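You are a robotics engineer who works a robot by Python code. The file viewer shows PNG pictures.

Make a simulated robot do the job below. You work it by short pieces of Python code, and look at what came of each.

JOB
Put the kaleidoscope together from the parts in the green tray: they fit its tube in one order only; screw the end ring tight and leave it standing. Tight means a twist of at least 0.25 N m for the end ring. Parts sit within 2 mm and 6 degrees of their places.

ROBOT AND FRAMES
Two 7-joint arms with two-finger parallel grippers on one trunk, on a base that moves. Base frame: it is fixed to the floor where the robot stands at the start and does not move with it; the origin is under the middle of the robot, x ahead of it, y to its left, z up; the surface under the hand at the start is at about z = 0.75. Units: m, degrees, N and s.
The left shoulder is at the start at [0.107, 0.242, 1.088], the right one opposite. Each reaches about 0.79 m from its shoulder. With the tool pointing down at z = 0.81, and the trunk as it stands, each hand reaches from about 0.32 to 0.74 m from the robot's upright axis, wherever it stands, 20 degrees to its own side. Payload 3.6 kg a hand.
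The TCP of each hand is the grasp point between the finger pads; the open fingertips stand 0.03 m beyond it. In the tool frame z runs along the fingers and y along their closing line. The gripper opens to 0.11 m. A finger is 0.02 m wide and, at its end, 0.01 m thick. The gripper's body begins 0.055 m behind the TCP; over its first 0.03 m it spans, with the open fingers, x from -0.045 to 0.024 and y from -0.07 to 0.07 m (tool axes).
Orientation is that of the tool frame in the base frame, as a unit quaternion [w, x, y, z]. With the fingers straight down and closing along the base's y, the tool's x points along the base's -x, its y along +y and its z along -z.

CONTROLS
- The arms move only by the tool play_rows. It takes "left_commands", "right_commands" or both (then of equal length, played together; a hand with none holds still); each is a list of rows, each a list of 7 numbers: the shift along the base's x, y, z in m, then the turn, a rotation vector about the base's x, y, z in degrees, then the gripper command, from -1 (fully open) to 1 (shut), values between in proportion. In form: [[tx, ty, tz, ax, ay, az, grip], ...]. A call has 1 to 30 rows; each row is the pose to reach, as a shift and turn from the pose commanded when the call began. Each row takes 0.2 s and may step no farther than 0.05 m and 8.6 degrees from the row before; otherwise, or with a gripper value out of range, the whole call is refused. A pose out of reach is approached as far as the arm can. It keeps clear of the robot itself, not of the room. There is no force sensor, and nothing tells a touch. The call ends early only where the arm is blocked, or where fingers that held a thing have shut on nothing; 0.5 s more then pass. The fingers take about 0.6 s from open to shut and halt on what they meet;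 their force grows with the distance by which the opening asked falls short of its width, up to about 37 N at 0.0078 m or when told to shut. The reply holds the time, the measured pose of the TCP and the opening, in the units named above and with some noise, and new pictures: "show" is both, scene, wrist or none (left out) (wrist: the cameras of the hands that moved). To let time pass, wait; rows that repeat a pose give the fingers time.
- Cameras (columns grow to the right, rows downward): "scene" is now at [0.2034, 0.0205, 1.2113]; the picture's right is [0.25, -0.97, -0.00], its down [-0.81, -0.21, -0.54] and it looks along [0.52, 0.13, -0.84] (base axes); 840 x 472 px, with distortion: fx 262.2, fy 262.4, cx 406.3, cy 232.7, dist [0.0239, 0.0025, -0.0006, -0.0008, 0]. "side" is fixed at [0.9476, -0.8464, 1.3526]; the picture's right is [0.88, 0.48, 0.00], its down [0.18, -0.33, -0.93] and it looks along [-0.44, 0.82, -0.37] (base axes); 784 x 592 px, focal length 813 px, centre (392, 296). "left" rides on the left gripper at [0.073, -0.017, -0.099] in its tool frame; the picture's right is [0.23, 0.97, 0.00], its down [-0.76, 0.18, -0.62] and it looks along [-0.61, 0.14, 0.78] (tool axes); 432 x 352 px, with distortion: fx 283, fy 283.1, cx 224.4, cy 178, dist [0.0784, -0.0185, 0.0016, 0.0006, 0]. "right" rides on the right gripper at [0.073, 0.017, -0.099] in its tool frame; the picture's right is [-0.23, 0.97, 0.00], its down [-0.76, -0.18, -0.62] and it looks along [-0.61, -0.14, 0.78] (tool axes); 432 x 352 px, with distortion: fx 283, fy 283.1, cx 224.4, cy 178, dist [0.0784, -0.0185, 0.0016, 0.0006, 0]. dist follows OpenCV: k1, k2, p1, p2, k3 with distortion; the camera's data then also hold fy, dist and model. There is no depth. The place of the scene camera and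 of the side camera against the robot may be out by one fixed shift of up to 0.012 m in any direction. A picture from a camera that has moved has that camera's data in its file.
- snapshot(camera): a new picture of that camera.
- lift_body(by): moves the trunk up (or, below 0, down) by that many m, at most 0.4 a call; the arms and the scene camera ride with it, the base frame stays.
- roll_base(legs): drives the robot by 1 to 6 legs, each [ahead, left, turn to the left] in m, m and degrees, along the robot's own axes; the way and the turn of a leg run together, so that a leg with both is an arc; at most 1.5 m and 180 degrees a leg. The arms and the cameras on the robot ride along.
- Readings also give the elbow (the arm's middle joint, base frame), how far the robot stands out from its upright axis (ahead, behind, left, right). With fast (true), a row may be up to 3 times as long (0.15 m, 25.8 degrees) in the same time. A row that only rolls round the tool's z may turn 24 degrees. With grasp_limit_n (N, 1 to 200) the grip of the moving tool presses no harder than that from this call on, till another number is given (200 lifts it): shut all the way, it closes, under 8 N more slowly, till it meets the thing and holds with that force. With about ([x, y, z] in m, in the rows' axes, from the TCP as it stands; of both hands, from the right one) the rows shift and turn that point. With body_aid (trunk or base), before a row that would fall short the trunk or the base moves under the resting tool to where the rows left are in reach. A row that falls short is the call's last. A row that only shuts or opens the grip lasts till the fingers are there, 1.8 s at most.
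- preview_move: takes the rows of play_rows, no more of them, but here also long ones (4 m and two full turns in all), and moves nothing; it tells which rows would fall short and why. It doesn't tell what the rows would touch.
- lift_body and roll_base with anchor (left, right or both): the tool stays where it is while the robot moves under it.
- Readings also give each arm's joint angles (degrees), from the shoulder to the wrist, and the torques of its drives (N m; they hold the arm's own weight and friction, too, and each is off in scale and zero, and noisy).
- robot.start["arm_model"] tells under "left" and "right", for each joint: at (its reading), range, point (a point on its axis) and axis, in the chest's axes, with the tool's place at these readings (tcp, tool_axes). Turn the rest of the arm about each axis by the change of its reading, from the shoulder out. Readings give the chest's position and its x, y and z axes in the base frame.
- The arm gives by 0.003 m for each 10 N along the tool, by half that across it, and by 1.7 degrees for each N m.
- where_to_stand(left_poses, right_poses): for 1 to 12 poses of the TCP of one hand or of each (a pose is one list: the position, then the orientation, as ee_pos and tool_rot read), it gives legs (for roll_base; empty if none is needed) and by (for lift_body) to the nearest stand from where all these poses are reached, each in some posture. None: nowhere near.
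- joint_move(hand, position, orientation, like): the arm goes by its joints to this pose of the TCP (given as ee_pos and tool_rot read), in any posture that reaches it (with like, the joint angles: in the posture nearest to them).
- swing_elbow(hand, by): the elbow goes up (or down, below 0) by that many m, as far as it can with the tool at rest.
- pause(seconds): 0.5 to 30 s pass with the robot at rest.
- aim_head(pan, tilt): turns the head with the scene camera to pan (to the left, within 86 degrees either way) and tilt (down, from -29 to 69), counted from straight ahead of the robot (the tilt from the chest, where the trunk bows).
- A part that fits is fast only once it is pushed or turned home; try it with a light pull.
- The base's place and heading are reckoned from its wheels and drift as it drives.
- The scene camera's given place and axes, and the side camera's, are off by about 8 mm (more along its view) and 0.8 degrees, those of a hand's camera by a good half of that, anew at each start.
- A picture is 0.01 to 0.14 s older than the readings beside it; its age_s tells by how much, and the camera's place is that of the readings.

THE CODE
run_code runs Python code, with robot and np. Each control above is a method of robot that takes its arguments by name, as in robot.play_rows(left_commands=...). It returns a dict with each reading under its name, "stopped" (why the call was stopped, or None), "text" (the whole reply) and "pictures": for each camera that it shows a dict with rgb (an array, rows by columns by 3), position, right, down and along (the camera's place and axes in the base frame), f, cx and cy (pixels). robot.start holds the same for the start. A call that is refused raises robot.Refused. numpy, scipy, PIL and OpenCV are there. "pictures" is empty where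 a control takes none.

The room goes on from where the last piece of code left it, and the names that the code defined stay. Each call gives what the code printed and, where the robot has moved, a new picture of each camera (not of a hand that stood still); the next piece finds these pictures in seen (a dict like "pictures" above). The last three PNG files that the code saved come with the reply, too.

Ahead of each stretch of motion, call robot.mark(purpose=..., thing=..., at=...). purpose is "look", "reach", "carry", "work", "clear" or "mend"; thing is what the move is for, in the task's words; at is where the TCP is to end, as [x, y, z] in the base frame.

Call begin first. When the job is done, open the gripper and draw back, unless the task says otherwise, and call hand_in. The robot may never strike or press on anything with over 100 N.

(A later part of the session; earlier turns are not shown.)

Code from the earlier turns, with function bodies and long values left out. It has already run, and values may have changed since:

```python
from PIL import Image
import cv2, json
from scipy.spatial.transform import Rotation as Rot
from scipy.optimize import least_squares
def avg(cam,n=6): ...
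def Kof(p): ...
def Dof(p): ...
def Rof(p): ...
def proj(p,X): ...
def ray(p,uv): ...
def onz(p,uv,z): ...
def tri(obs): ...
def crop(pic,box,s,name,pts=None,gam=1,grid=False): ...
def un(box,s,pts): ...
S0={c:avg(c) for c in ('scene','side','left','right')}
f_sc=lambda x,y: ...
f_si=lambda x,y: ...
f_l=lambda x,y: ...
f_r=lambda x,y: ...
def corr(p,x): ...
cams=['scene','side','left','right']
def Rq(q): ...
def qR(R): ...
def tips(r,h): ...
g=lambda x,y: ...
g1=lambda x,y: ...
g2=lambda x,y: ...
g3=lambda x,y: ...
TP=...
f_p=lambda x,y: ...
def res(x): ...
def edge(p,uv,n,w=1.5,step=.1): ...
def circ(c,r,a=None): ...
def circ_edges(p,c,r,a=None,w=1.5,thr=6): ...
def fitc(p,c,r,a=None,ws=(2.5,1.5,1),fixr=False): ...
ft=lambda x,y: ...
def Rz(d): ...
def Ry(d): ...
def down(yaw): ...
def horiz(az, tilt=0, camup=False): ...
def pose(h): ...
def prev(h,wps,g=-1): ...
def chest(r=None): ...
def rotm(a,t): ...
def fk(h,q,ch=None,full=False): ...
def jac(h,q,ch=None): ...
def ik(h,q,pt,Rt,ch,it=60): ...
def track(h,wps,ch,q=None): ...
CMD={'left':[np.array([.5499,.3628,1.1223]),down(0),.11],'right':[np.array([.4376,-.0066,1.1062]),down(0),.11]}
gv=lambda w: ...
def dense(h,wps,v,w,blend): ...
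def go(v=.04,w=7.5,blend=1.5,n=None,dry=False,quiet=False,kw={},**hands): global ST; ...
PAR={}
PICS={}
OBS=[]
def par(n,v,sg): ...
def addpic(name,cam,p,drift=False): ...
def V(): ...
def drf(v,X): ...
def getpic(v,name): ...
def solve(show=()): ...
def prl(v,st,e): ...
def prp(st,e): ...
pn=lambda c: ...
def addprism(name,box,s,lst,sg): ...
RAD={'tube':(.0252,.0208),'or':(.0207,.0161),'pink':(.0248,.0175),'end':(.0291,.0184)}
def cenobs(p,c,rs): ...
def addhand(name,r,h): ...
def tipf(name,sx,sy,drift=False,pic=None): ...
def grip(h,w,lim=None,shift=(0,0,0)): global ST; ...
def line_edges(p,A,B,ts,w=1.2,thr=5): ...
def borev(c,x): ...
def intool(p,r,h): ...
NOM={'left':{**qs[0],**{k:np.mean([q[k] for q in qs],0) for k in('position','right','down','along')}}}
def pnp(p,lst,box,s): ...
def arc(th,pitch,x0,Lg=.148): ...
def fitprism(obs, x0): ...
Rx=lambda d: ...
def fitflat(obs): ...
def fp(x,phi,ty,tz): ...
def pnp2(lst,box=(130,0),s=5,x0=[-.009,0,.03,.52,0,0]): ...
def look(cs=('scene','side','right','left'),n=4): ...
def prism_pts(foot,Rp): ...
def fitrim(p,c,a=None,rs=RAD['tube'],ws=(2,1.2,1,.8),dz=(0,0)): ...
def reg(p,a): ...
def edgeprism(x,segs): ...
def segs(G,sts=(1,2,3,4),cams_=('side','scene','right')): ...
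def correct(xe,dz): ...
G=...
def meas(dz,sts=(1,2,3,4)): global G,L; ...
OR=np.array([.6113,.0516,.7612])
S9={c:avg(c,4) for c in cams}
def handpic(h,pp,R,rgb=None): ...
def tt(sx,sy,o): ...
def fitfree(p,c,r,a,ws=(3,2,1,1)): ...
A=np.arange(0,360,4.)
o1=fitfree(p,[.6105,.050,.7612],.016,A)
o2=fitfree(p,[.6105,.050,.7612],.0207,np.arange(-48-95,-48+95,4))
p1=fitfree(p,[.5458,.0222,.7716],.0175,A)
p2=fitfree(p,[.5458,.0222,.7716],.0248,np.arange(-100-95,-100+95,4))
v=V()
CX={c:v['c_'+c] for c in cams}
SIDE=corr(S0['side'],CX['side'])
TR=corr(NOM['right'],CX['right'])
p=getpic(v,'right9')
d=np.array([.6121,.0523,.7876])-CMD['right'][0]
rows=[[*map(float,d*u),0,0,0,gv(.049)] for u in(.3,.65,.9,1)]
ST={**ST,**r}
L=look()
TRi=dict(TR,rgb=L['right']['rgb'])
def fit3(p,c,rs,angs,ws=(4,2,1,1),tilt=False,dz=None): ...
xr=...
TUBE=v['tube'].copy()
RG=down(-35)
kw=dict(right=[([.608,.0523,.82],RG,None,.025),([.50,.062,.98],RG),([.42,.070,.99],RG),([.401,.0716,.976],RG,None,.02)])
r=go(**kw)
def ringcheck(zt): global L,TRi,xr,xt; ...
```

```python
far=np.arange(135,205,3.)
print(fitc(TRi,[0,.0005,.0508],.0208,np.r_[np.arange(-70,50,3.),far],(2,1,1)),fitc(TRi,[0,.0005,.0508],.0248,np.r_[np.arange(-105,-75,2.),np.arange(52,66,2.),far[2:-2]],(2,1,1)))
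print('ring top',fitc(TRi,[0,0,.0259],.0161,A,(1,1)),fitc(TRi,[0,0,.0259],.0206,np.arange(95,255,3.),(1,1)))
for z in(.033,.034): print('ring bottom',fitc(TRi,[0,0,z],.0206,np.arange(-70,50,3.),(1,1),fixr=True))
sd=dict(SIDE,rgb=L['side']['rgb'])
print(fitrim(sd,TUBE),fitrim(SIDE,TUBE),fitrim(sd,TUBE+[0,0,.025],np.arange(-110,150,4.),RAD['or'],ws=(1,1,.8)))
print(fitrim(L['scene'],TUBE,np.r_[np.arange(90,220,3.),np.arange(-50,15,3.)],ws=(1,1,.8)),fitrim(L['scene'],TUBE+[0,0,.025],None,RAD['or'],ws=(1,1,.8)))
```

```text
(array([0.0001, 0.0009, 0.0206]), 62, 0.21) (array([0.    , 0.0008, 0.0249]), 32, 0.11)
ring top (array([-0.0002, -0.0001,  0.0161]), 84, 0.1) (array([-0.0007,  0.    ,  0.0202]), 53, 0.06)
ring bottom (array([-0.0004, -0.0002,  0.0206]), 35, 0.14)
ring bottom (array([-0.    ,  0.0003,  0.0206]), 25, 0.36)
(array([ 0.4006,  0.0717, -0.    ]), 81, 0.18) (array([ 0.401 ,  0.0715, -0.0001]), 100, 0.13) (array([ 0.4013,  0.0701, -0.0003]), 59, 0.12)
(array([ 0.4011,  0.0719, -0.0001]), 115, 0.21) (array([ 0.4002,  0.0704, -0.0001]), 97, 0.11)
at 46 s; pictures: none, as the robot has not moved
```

```python
pp=CMD['right'][0]
r=go(right=[(pp+[.0004,.0011,-.016],RG,None,.008)],blend=1)
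def ringcheck(zt):
    global L,TRi
    L=look(('scene','side','right'));TRi=dict(TR,rgb=L['right']['rgb'])
    xr=fit3(TRi,[-.0004,0,.026],[.0161,.0205],[A,np.arange(130,230,4)],ws=(1.5,1,1),tilt=True);print('ring',xr)
    xo=fitc(TRi,[0,0,zt],.0249,np.arange(-85,55,3.),(2,1,1));print('outer',xo)
    xi=fitc(TRi,[0,0,zt],.0207,np.arange(-60,40,3.),(1.5,1,1),fixr=True);print('inner',xi)
    crop(TRi,(160,50,290,190),8,'a.png',proj(TRi,np.r_[circ([-.0003,-.0001,zt],.0249),circ([-.0003,-.0001,zt],.0207)]),gam=.7)
    crop(L['side'],(330,255,395,320),14,'b.png',gam=.7);crop(L['scene'],(455,215,530,290),12,'c.png',gam=.7)
    sd=dict(SIDE,rgb=L['side']['rgb'])
    print('side',fitrim(sd,TUBE+[0,0,zt-.0259],np.arange(-110,150,4.),RAD['or'],ws=(1,1,.8)))
    print('scene',fitrim(L['scene'],TUBE,np.arange(85,220,3.),rs=(.025,),ws=(1,1,.8)),fitrim(L['scene'],TUBE+[0,0,zt-.0259],None,RAD['or'],ws=(1,1,.8)))
ringcheck(.0348)
```

```text
right 4 rows t 47.1 pos [0.399  0.0721 0.9617] err mm [-2.4 -0.6  1.7] deg [0.03 0.11 0.09] open 0.0398 
 q [116.7, 18.8, -88.9, 123.5, -110.8, 106.1, -74.2] tau [12.87, 1.12, 5.46, -0.69, -0.34, 0.08, 0.15]
ring (array([-0.0001, -0.0001,  0.0257,  0.0005, -0.0257]), 106, 0.1)
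outer (array([-0.0019,  0.0001,  0.0251]), 38, 0.12)
inner (array([-0.0015, -0.0004,  0.0207]), 28, 0.11)
side (array([ 0.4029,  0.0694, -0.0003]), 56, 0.23)
scene (array([0.4018, 0.0716, 0.    ]), 44, 0.11) (array([ 0.3996,  0.0716, -0.0001]), 97, 0.18)
at 47 s; pictures: scene, right, side, a.png, b.png, c.png
```

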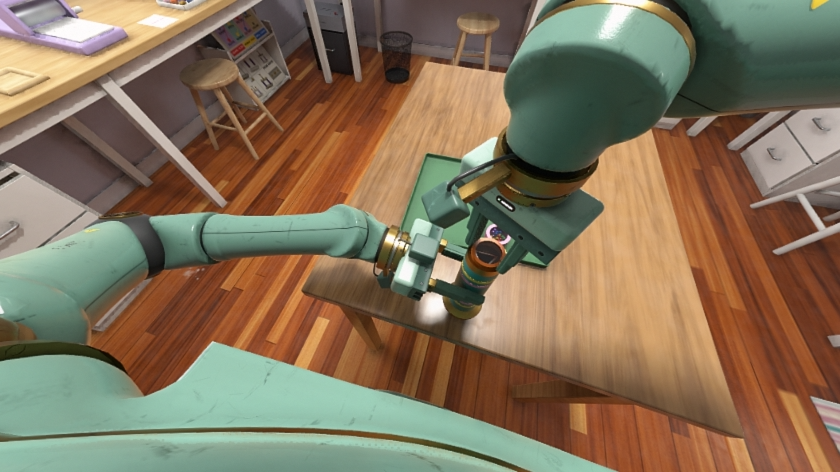

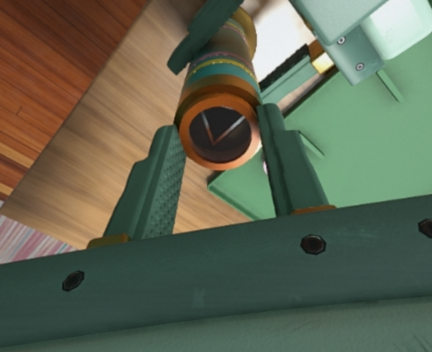

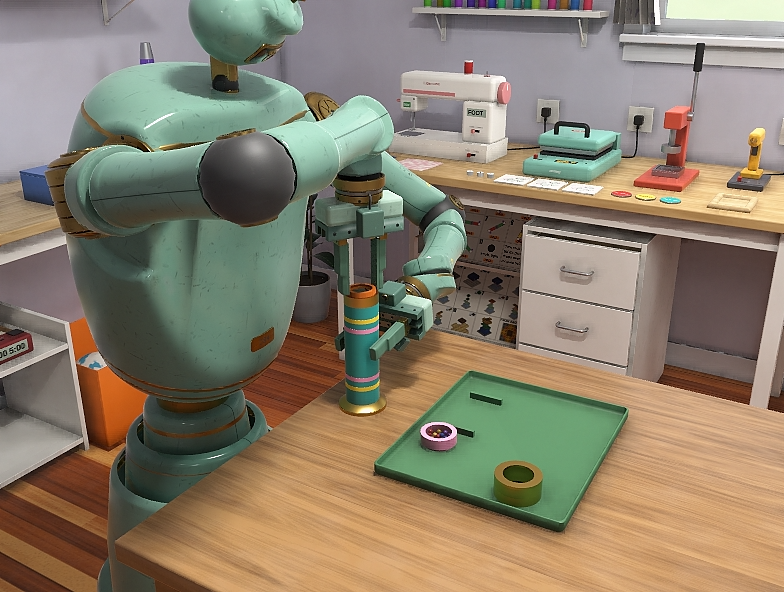

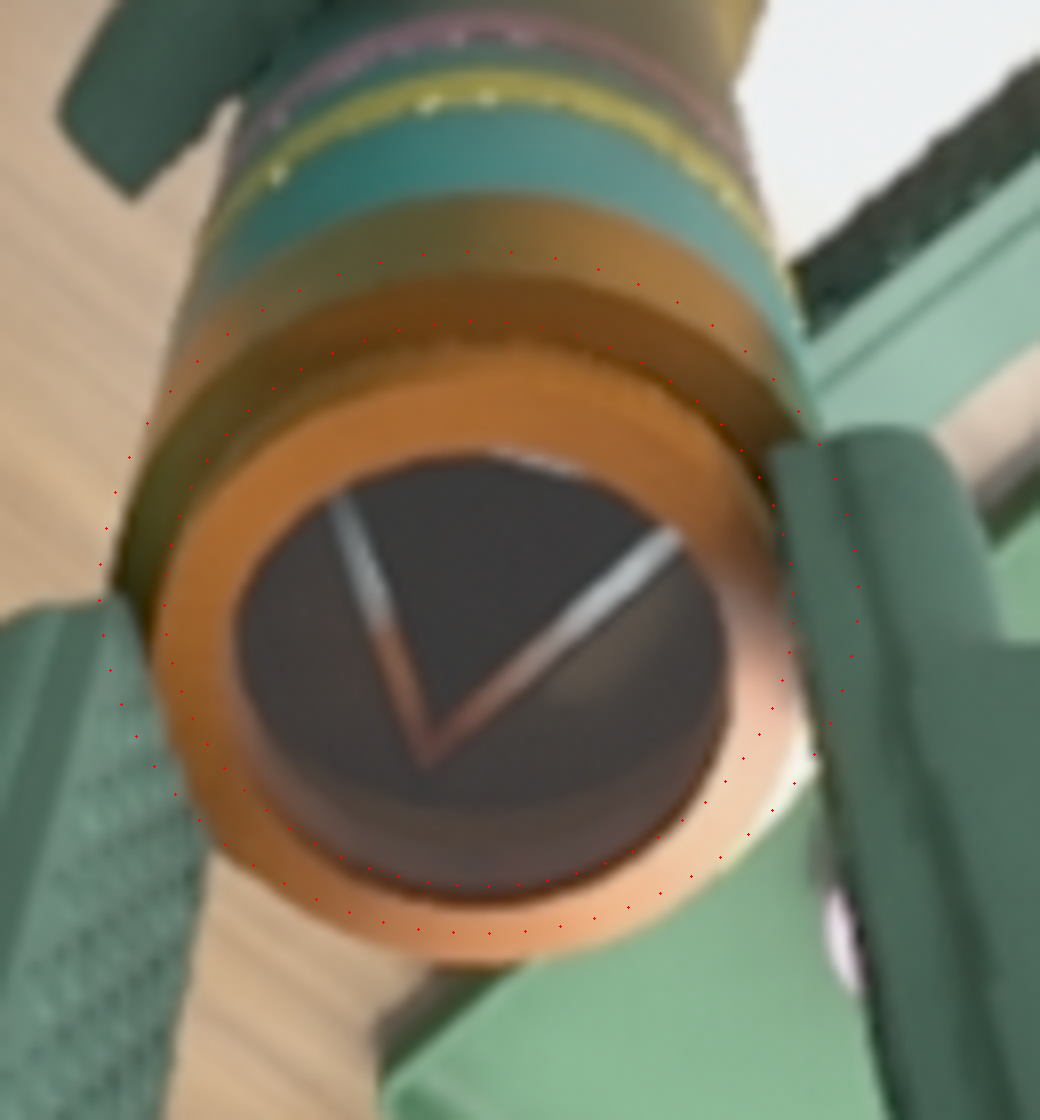

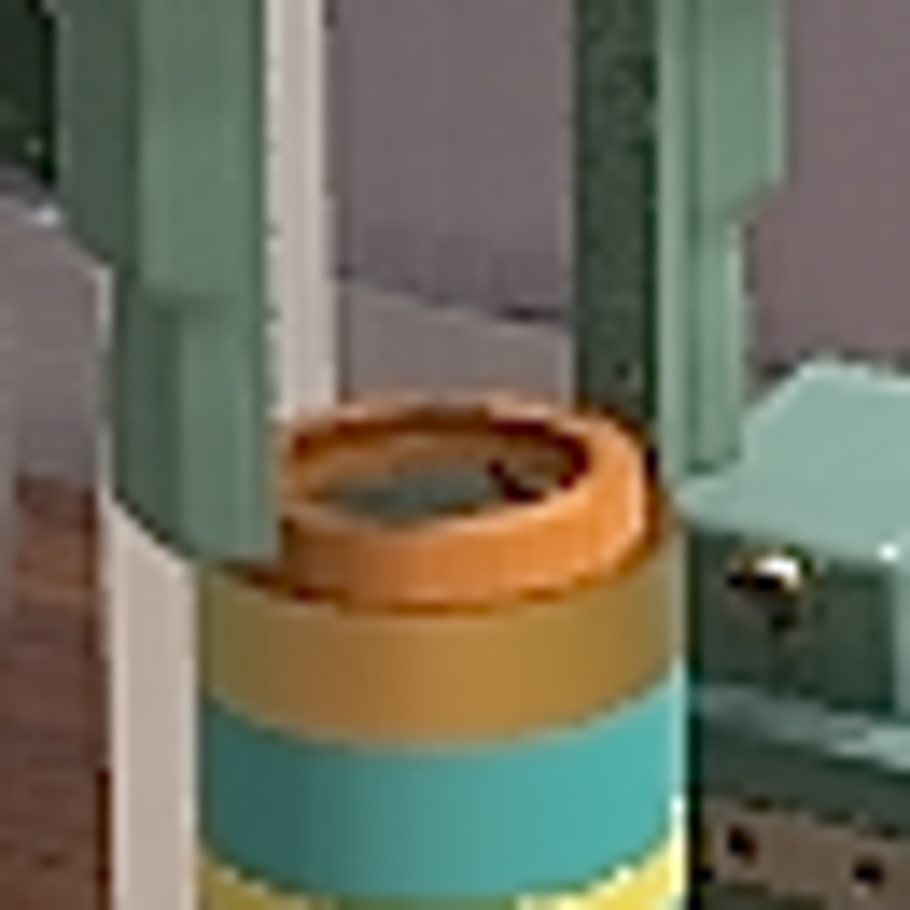

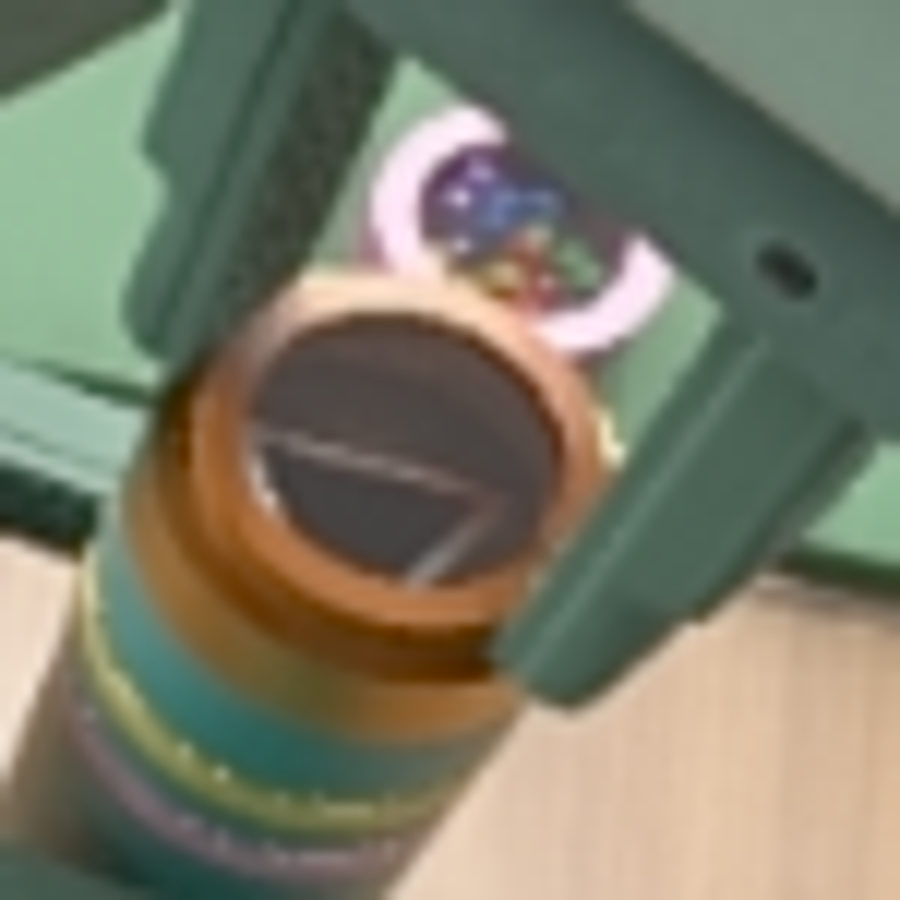

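```python
L=look(('scene','side','right'),10);TRi=dict(TR,rgb=L['right']['rgb'])
def crop2(pic,box,s,name,nearest=False,pts=None):
    a=np.asarray(pic['rgb'],float)[box[1]:box[3],box[0]:box[2]];lo,hi=np.percentile(a,[.5,97]);a=(np.clip((a-lo)/(hi-lo),0,1)**.75*255).astype(np.uint8)
    im=cv2.resize(a,None,fx=s,fy=s,interpolation=cv2.INTER_NEAREST if nearest else cv2.INTER_LANCZOS4)
    if pts is not None:
        for q in np.atleast_2d(pts): cv2.circle(im,(int(round((q[0]-box[0]+.5)*s-.5)),int(round((q[1]-box[1]+.5)*s-.5))),1,(0,0,255),-1)
    Image.fromarray(im).save(name)
crop2(TRi,(168,70,270,176),11,'a.png');crop2(L['side'],(336,278,386,312),24,'b.png',True);crop2(L['scene'],(462,232,512,282),20,'c.png')
print(fit3(TRi,[-.0004,0,.026],[.0161],[A],ws=(1.5,1,1),tilt=True))
print(fitc(TRi,[-.001,0,.0348+.013],.0249,np.arange(-50,60,3.),(3,1,1),fixr=True))
```

```text
(array([-0.0002, -0.0001,  0.0259,  0.0098, -0.031 ]), 80, 0.09)
(array([-0.0013,  0.0002,  0.0249]), 25, 0.09)
at 47 s; pictures: a.png, b.png, c.png
```

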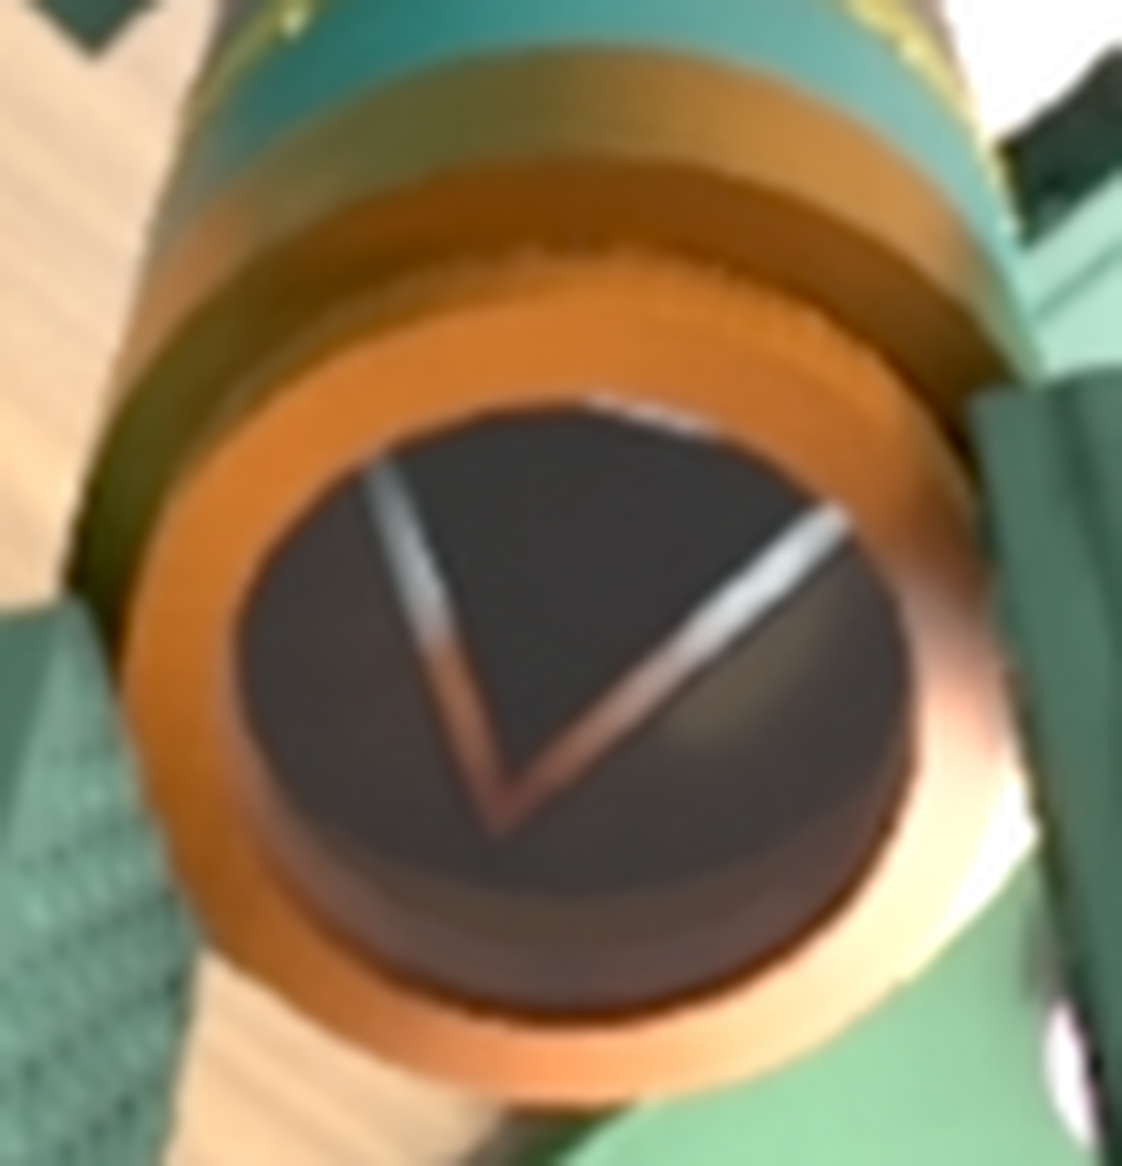

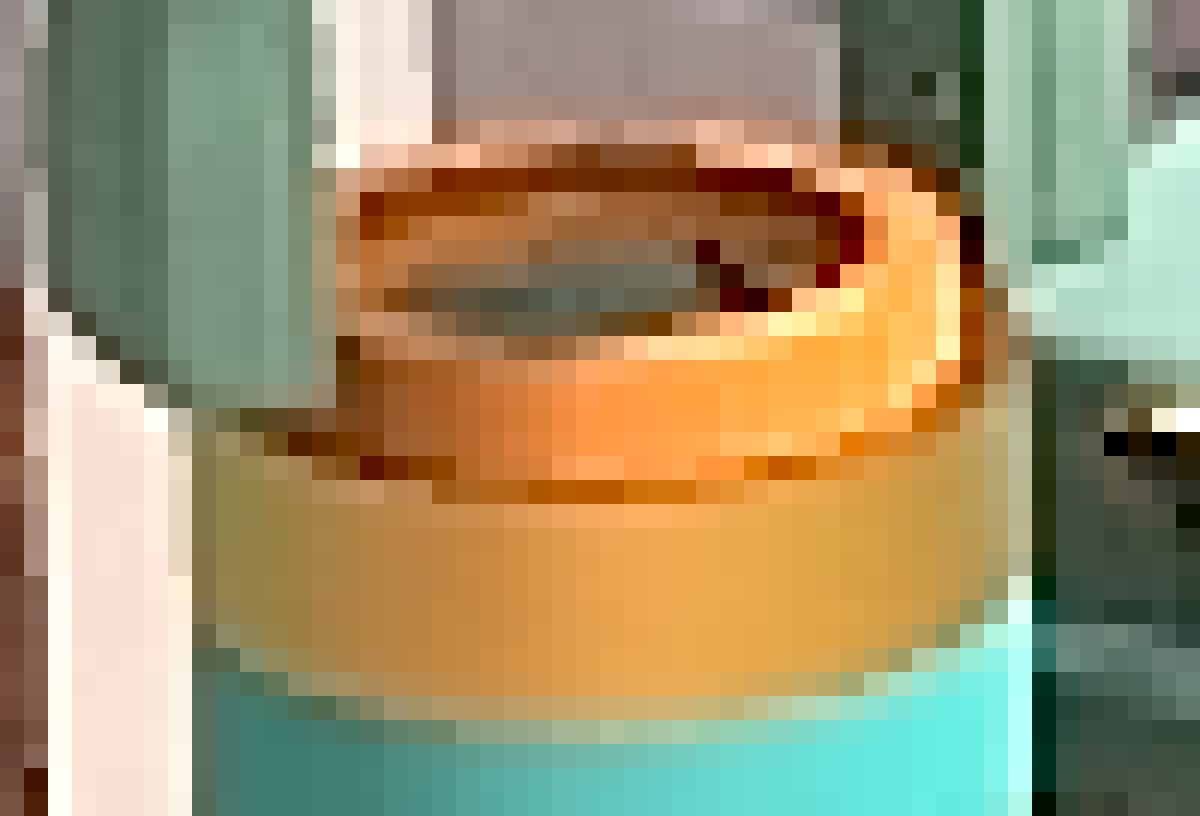

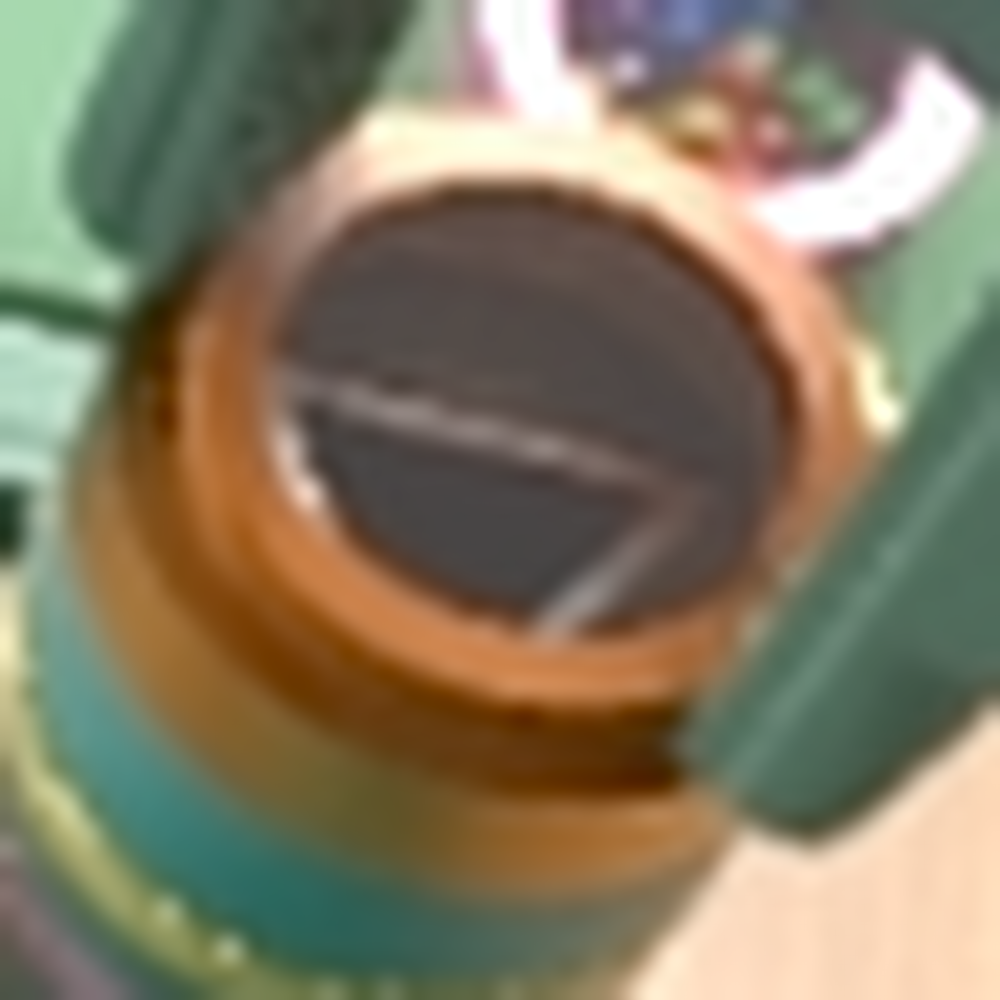

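```python
d=RG.apply([-.0004,0,.001])
r=robot.play_rows(right_commands=[[*map(float,d),0,0,0,1],[*map(float,d),0,0,0,gv(.058)]]);ST={**ST,**r};CMD['right'][0]=CMD['right'][0]+d;CMD['right'][2]=.058
print(r['right_ee_pos'],r['right_opening'],r['stopped'],CMD['right'][0])
L=look(('scene','side','right'));TRi=dict(TR,rgb=L['right']['rgb'])
crop2(TRi,(165,66,280,176),10,'a.png');crop2(L['side'],(336,278,386,312),20,'b.png');crop2(L['scene'],(462,232,512,282),16,'c.png')
print('rim',fit3(TRi,[0,0,.031],[.0249,.0207],[A,np.arange(-80,60,4)]))
print('ring',fit3(TRi,[0,0,.035],[.0161],[A],tilt=True))
```

```text
[0.4002, 0.0709, 0.9595] 0.0578 None [0.4017 0.0725 0.959 ]
rim (array([ 0.0005,  0.0002,  0.0323,  0.    , -0.    ]), 105, 0.3)
ring (array([ 0.0014, -0.    ,  0.0349,  0.0126, -0.0035]), 75, 0.1)
at 48 s; pictures: scene, right, side, a.png, b.png, c.png
```

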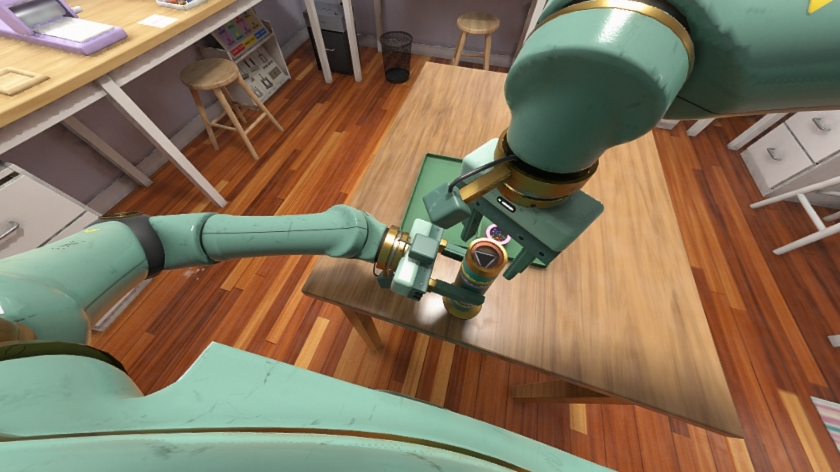

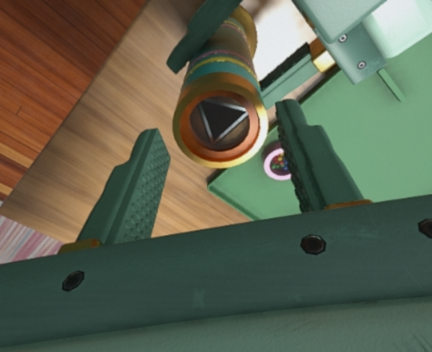

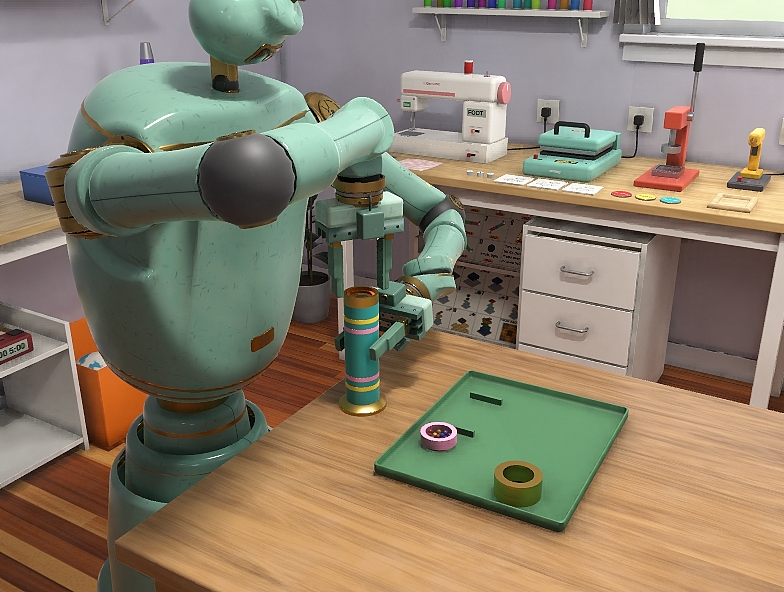

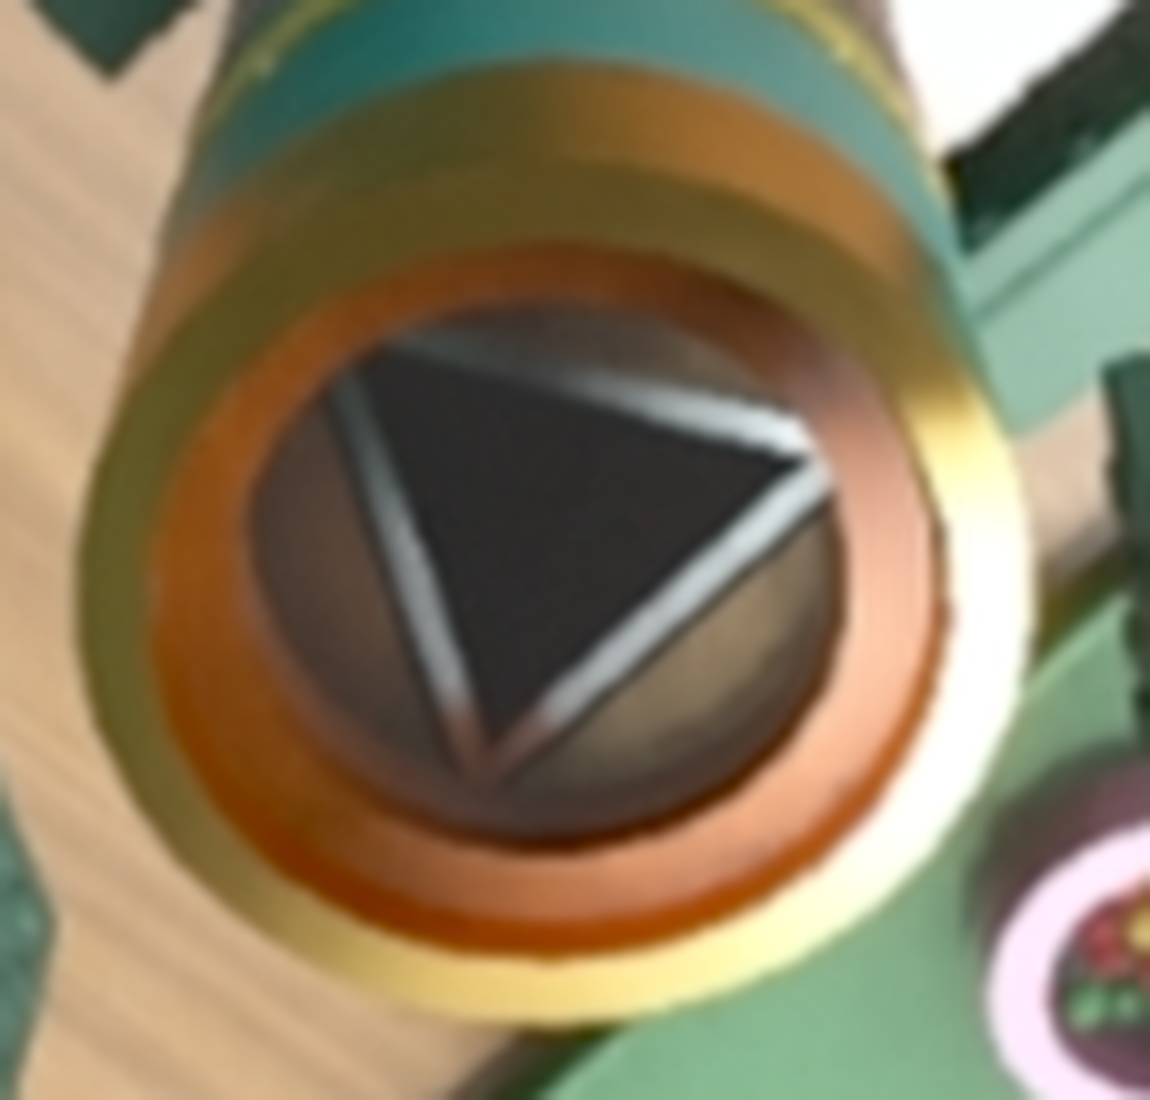

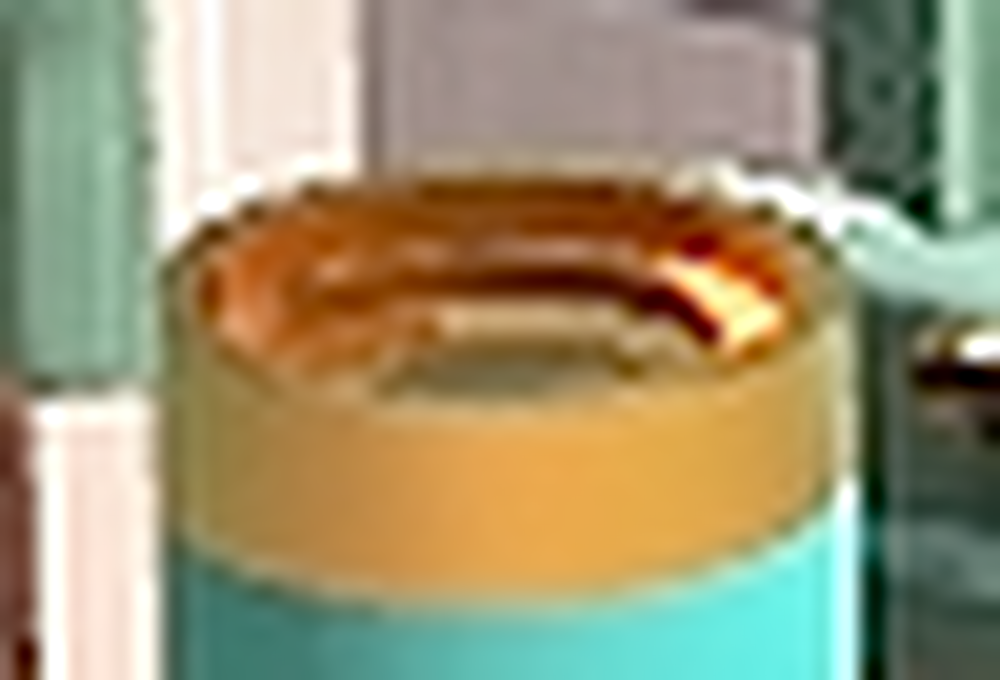

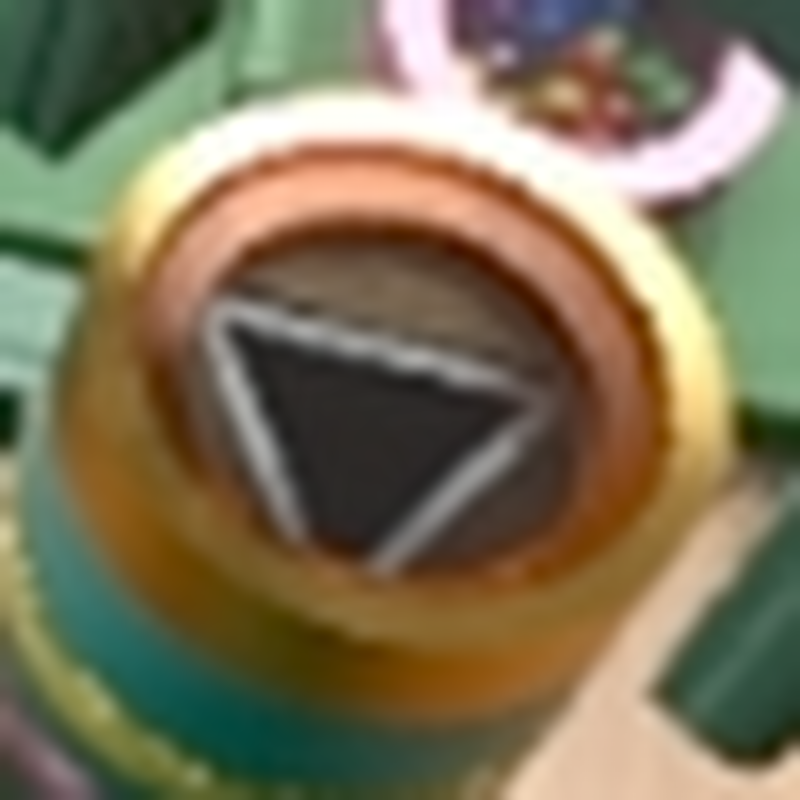

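```python
print(fitc(TRi,[0,0,.031],.0249,np.arange(70,270,3.),(2,1,1)),fitc(TRi,[0,0,.031],.0207,A,(1.5,1,1)),fitc(TRi,[0,0,.035],.0161,A,(1.5,1,1)),fitc(TRi,[0,0,.044],.0249,np.arange(-50,60,3.),(3,1,1),fixr=True))
robot.mark(purpose='reach',thing='bead cell',at=[.548,.0245,.794])
RC=down(-48)
r=go(right=[([.408,.071,.982],RG,None,.02),([.50,.04,.97],down(-42)),([.5478,.0246,.87],RC),([.5478,.0246,.808],RC,None,.022)],blend=1.2)
L=look(('side','right'));TRi=dict(TR,rgb=L['right']['rgb'])
xr=fit3(TRi,[0,0,.037],[.0175,.0245],[A,np.arange(110,250,4)]);print(xr)
crop(TRi,(110,20,340,220),5,'a.png',proj(TRi,np.r_[circ(xr[0][:3],.0245),[[sx*.01,sy*t,.045] for sx in(-1,1) for sy in(-1,1) for t in(.029,.039)]]),gam=.7)
```

```text
(array([0.0013, 0.0003, 0.0248]), 66, 0.19) (array([0.0013, 0.0003, 0.0206]), 76, 0.27) (array([ 0.0012, -0.    ,  0.016 ]), 49, 0.13) (array([0.0009, 0.0005, 0.0249]), 26, 0.12)
right 11 rows t 50.4 pos [0.5455 0.0235 0.8082] err mm [-2.3 -1.1  0.2] deg [0.   0.   0.35] open 0.0578 
 q [100.5, 23.5, -102.1, 97.2, -122.4, 91.8, -85.0] tau [15.45, 0.4, 5.95, 1.42, -0.09, 0.1, 0.18]
(array([ 0.0004, -0.0001,  0.0356,  0.    ,  0.    ]), 127, 0.2)
at 50 s; pictures: scene, right, side, a.png
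```

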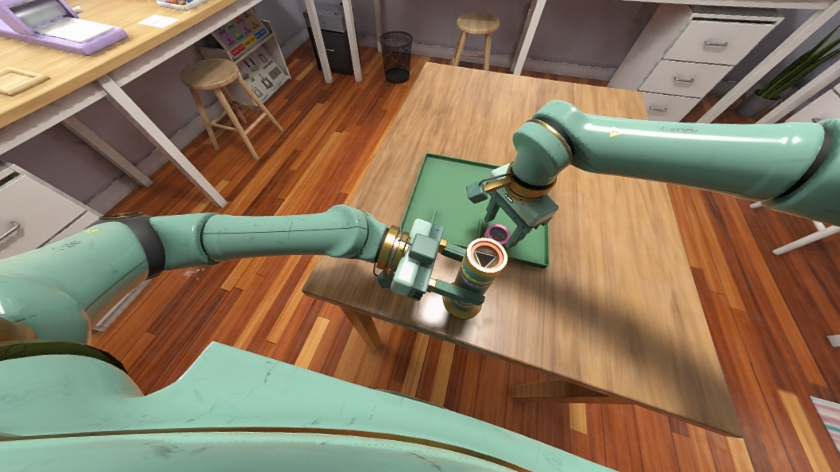

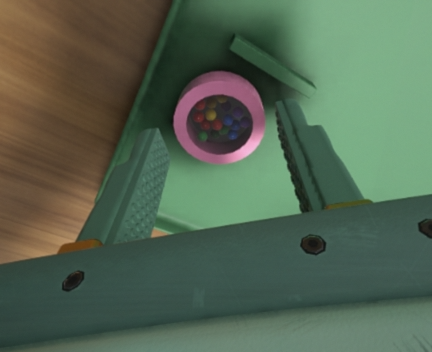

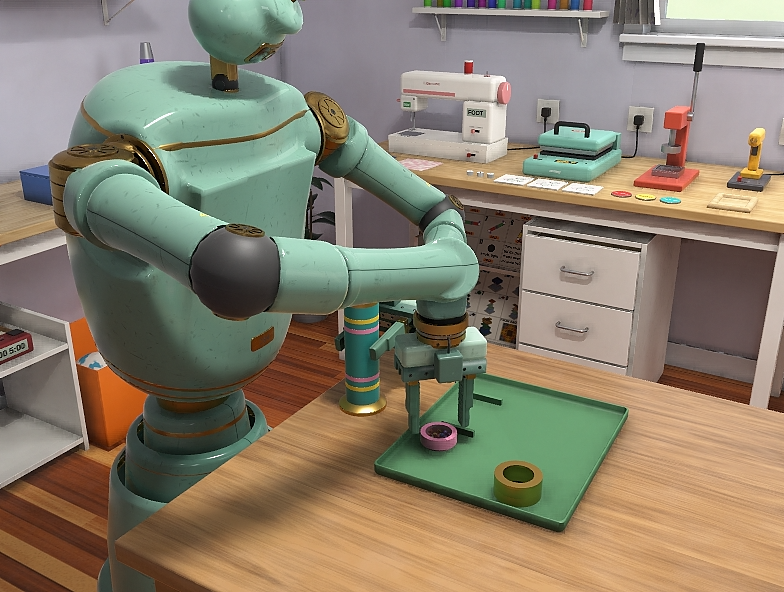

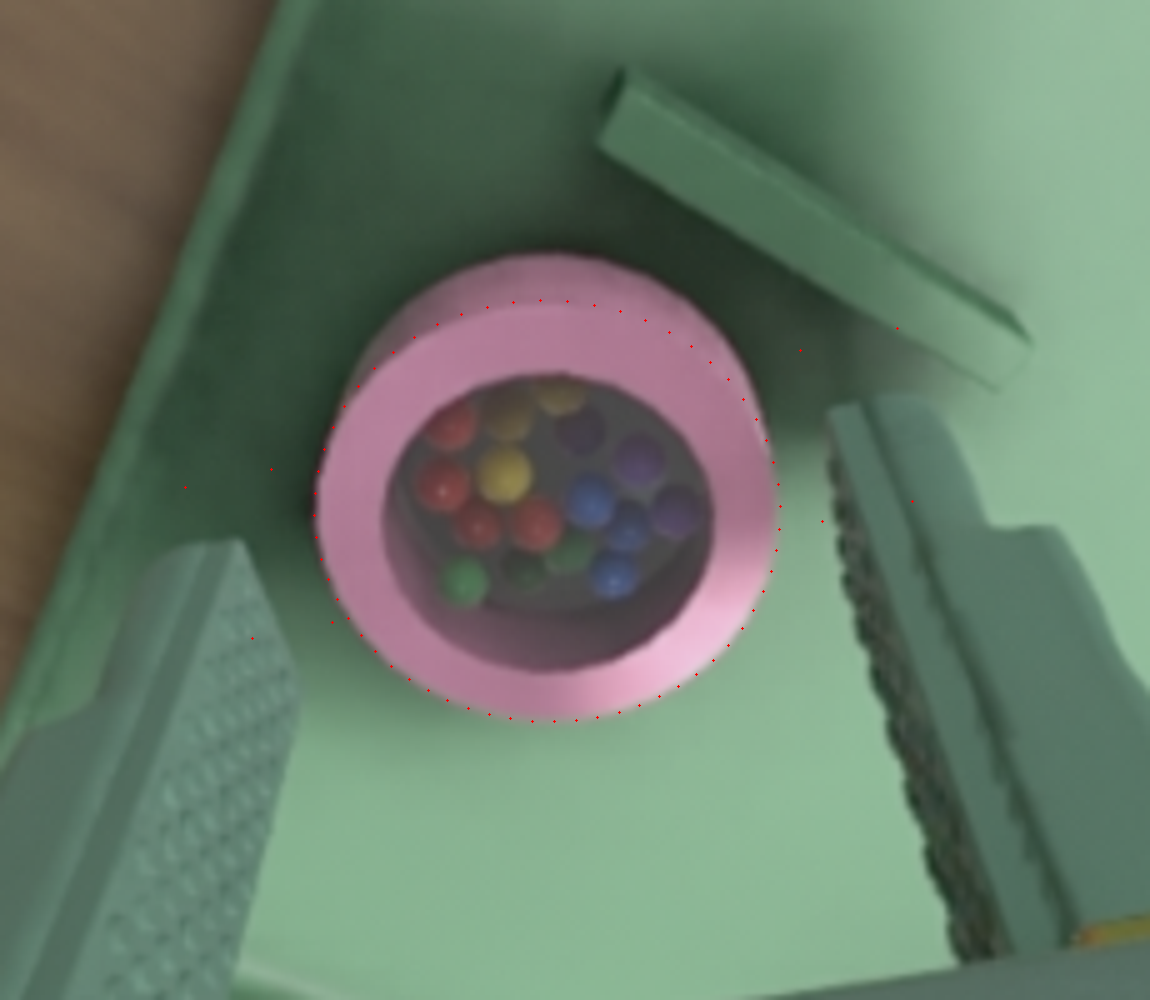

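```python
r=go(right=[([.5478,.0246,.794],RC,None,.009)],blend=1)
r=grip('right',0,16)
TRi=dict(TR,rgb=avg('right',4)['rgb']);print(fit3(TRi,[0,0,.022],[.0175],[A],tilt=True))
if .045<r['right_opening']<.051:
    robot.mark(purpose='carry',thing='bead cell',at=[.4012,.073,.964])
    r=go(right=[([.547,.025,.84],RC,None,.03),([.50,.04,.98],down(-42)),([.415,.068,.992],RG),([.4012,.073,.977],RG,None,.02)],blend=1.3)
    L=look(('scene','side','right'),6);TRi=dict(TR,rgb=L['right']['rgb']);print(fit3(TRi,[0,0,.022],[.0175],[A],tilt=True))
    crop2(TRi,(160,50,290,190),8,'a.png');crop2(L['side'],(330,262,392,316),18,'b.png');crop2(L['scene'],(458,218,524,286),14,'c.png')
```

```text
right 3 rows t 51.3 pos [0.5457 0.023  0.7953] err mm [-2.1 -1.6  1.3] deg [0.   0.   0.35] open 0.0578 
 q [99.1, 23.2, -102.7, 96.4, -123.1, 90.5, -84.6] tau [15.62, 0.0, 6.27, 1.24, -0.06, 0.13, 0.1]
right t 52.3 [0.5462, 0.0232, 0.795] open 0.0474 [99.0, 23.1, -102.6, 96.1, -123.0, 90.6, -84.4] [16.3, -0.31, 5.85, 0.97, -0.01, 0.17, 0.12] None
(array([ 0.001 , -0.    ,  0.021 ,  0.0037, -0.0032]), 92, 0.1)
right 10 rows t 54.7 pos [0.399  0.072  0.9789] err mm [-2.2 -1.   1.9] deg [ 0.    0.   -0.17] open 0.0477 
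 q [118.6, 18.8, -87.1, 122.8, -108.9, 107.9, -75.1] tau [12.82, 1.25, 5.62, -1.18, -0.05, 0.24, 0.02]
(array([ 0.0011, -0.0001,  0.021 ,  0.0049, -0.0017]), 90, 0.1)
at 55 s; pictures: scene, right, side, a.png, b.png, c.png
```

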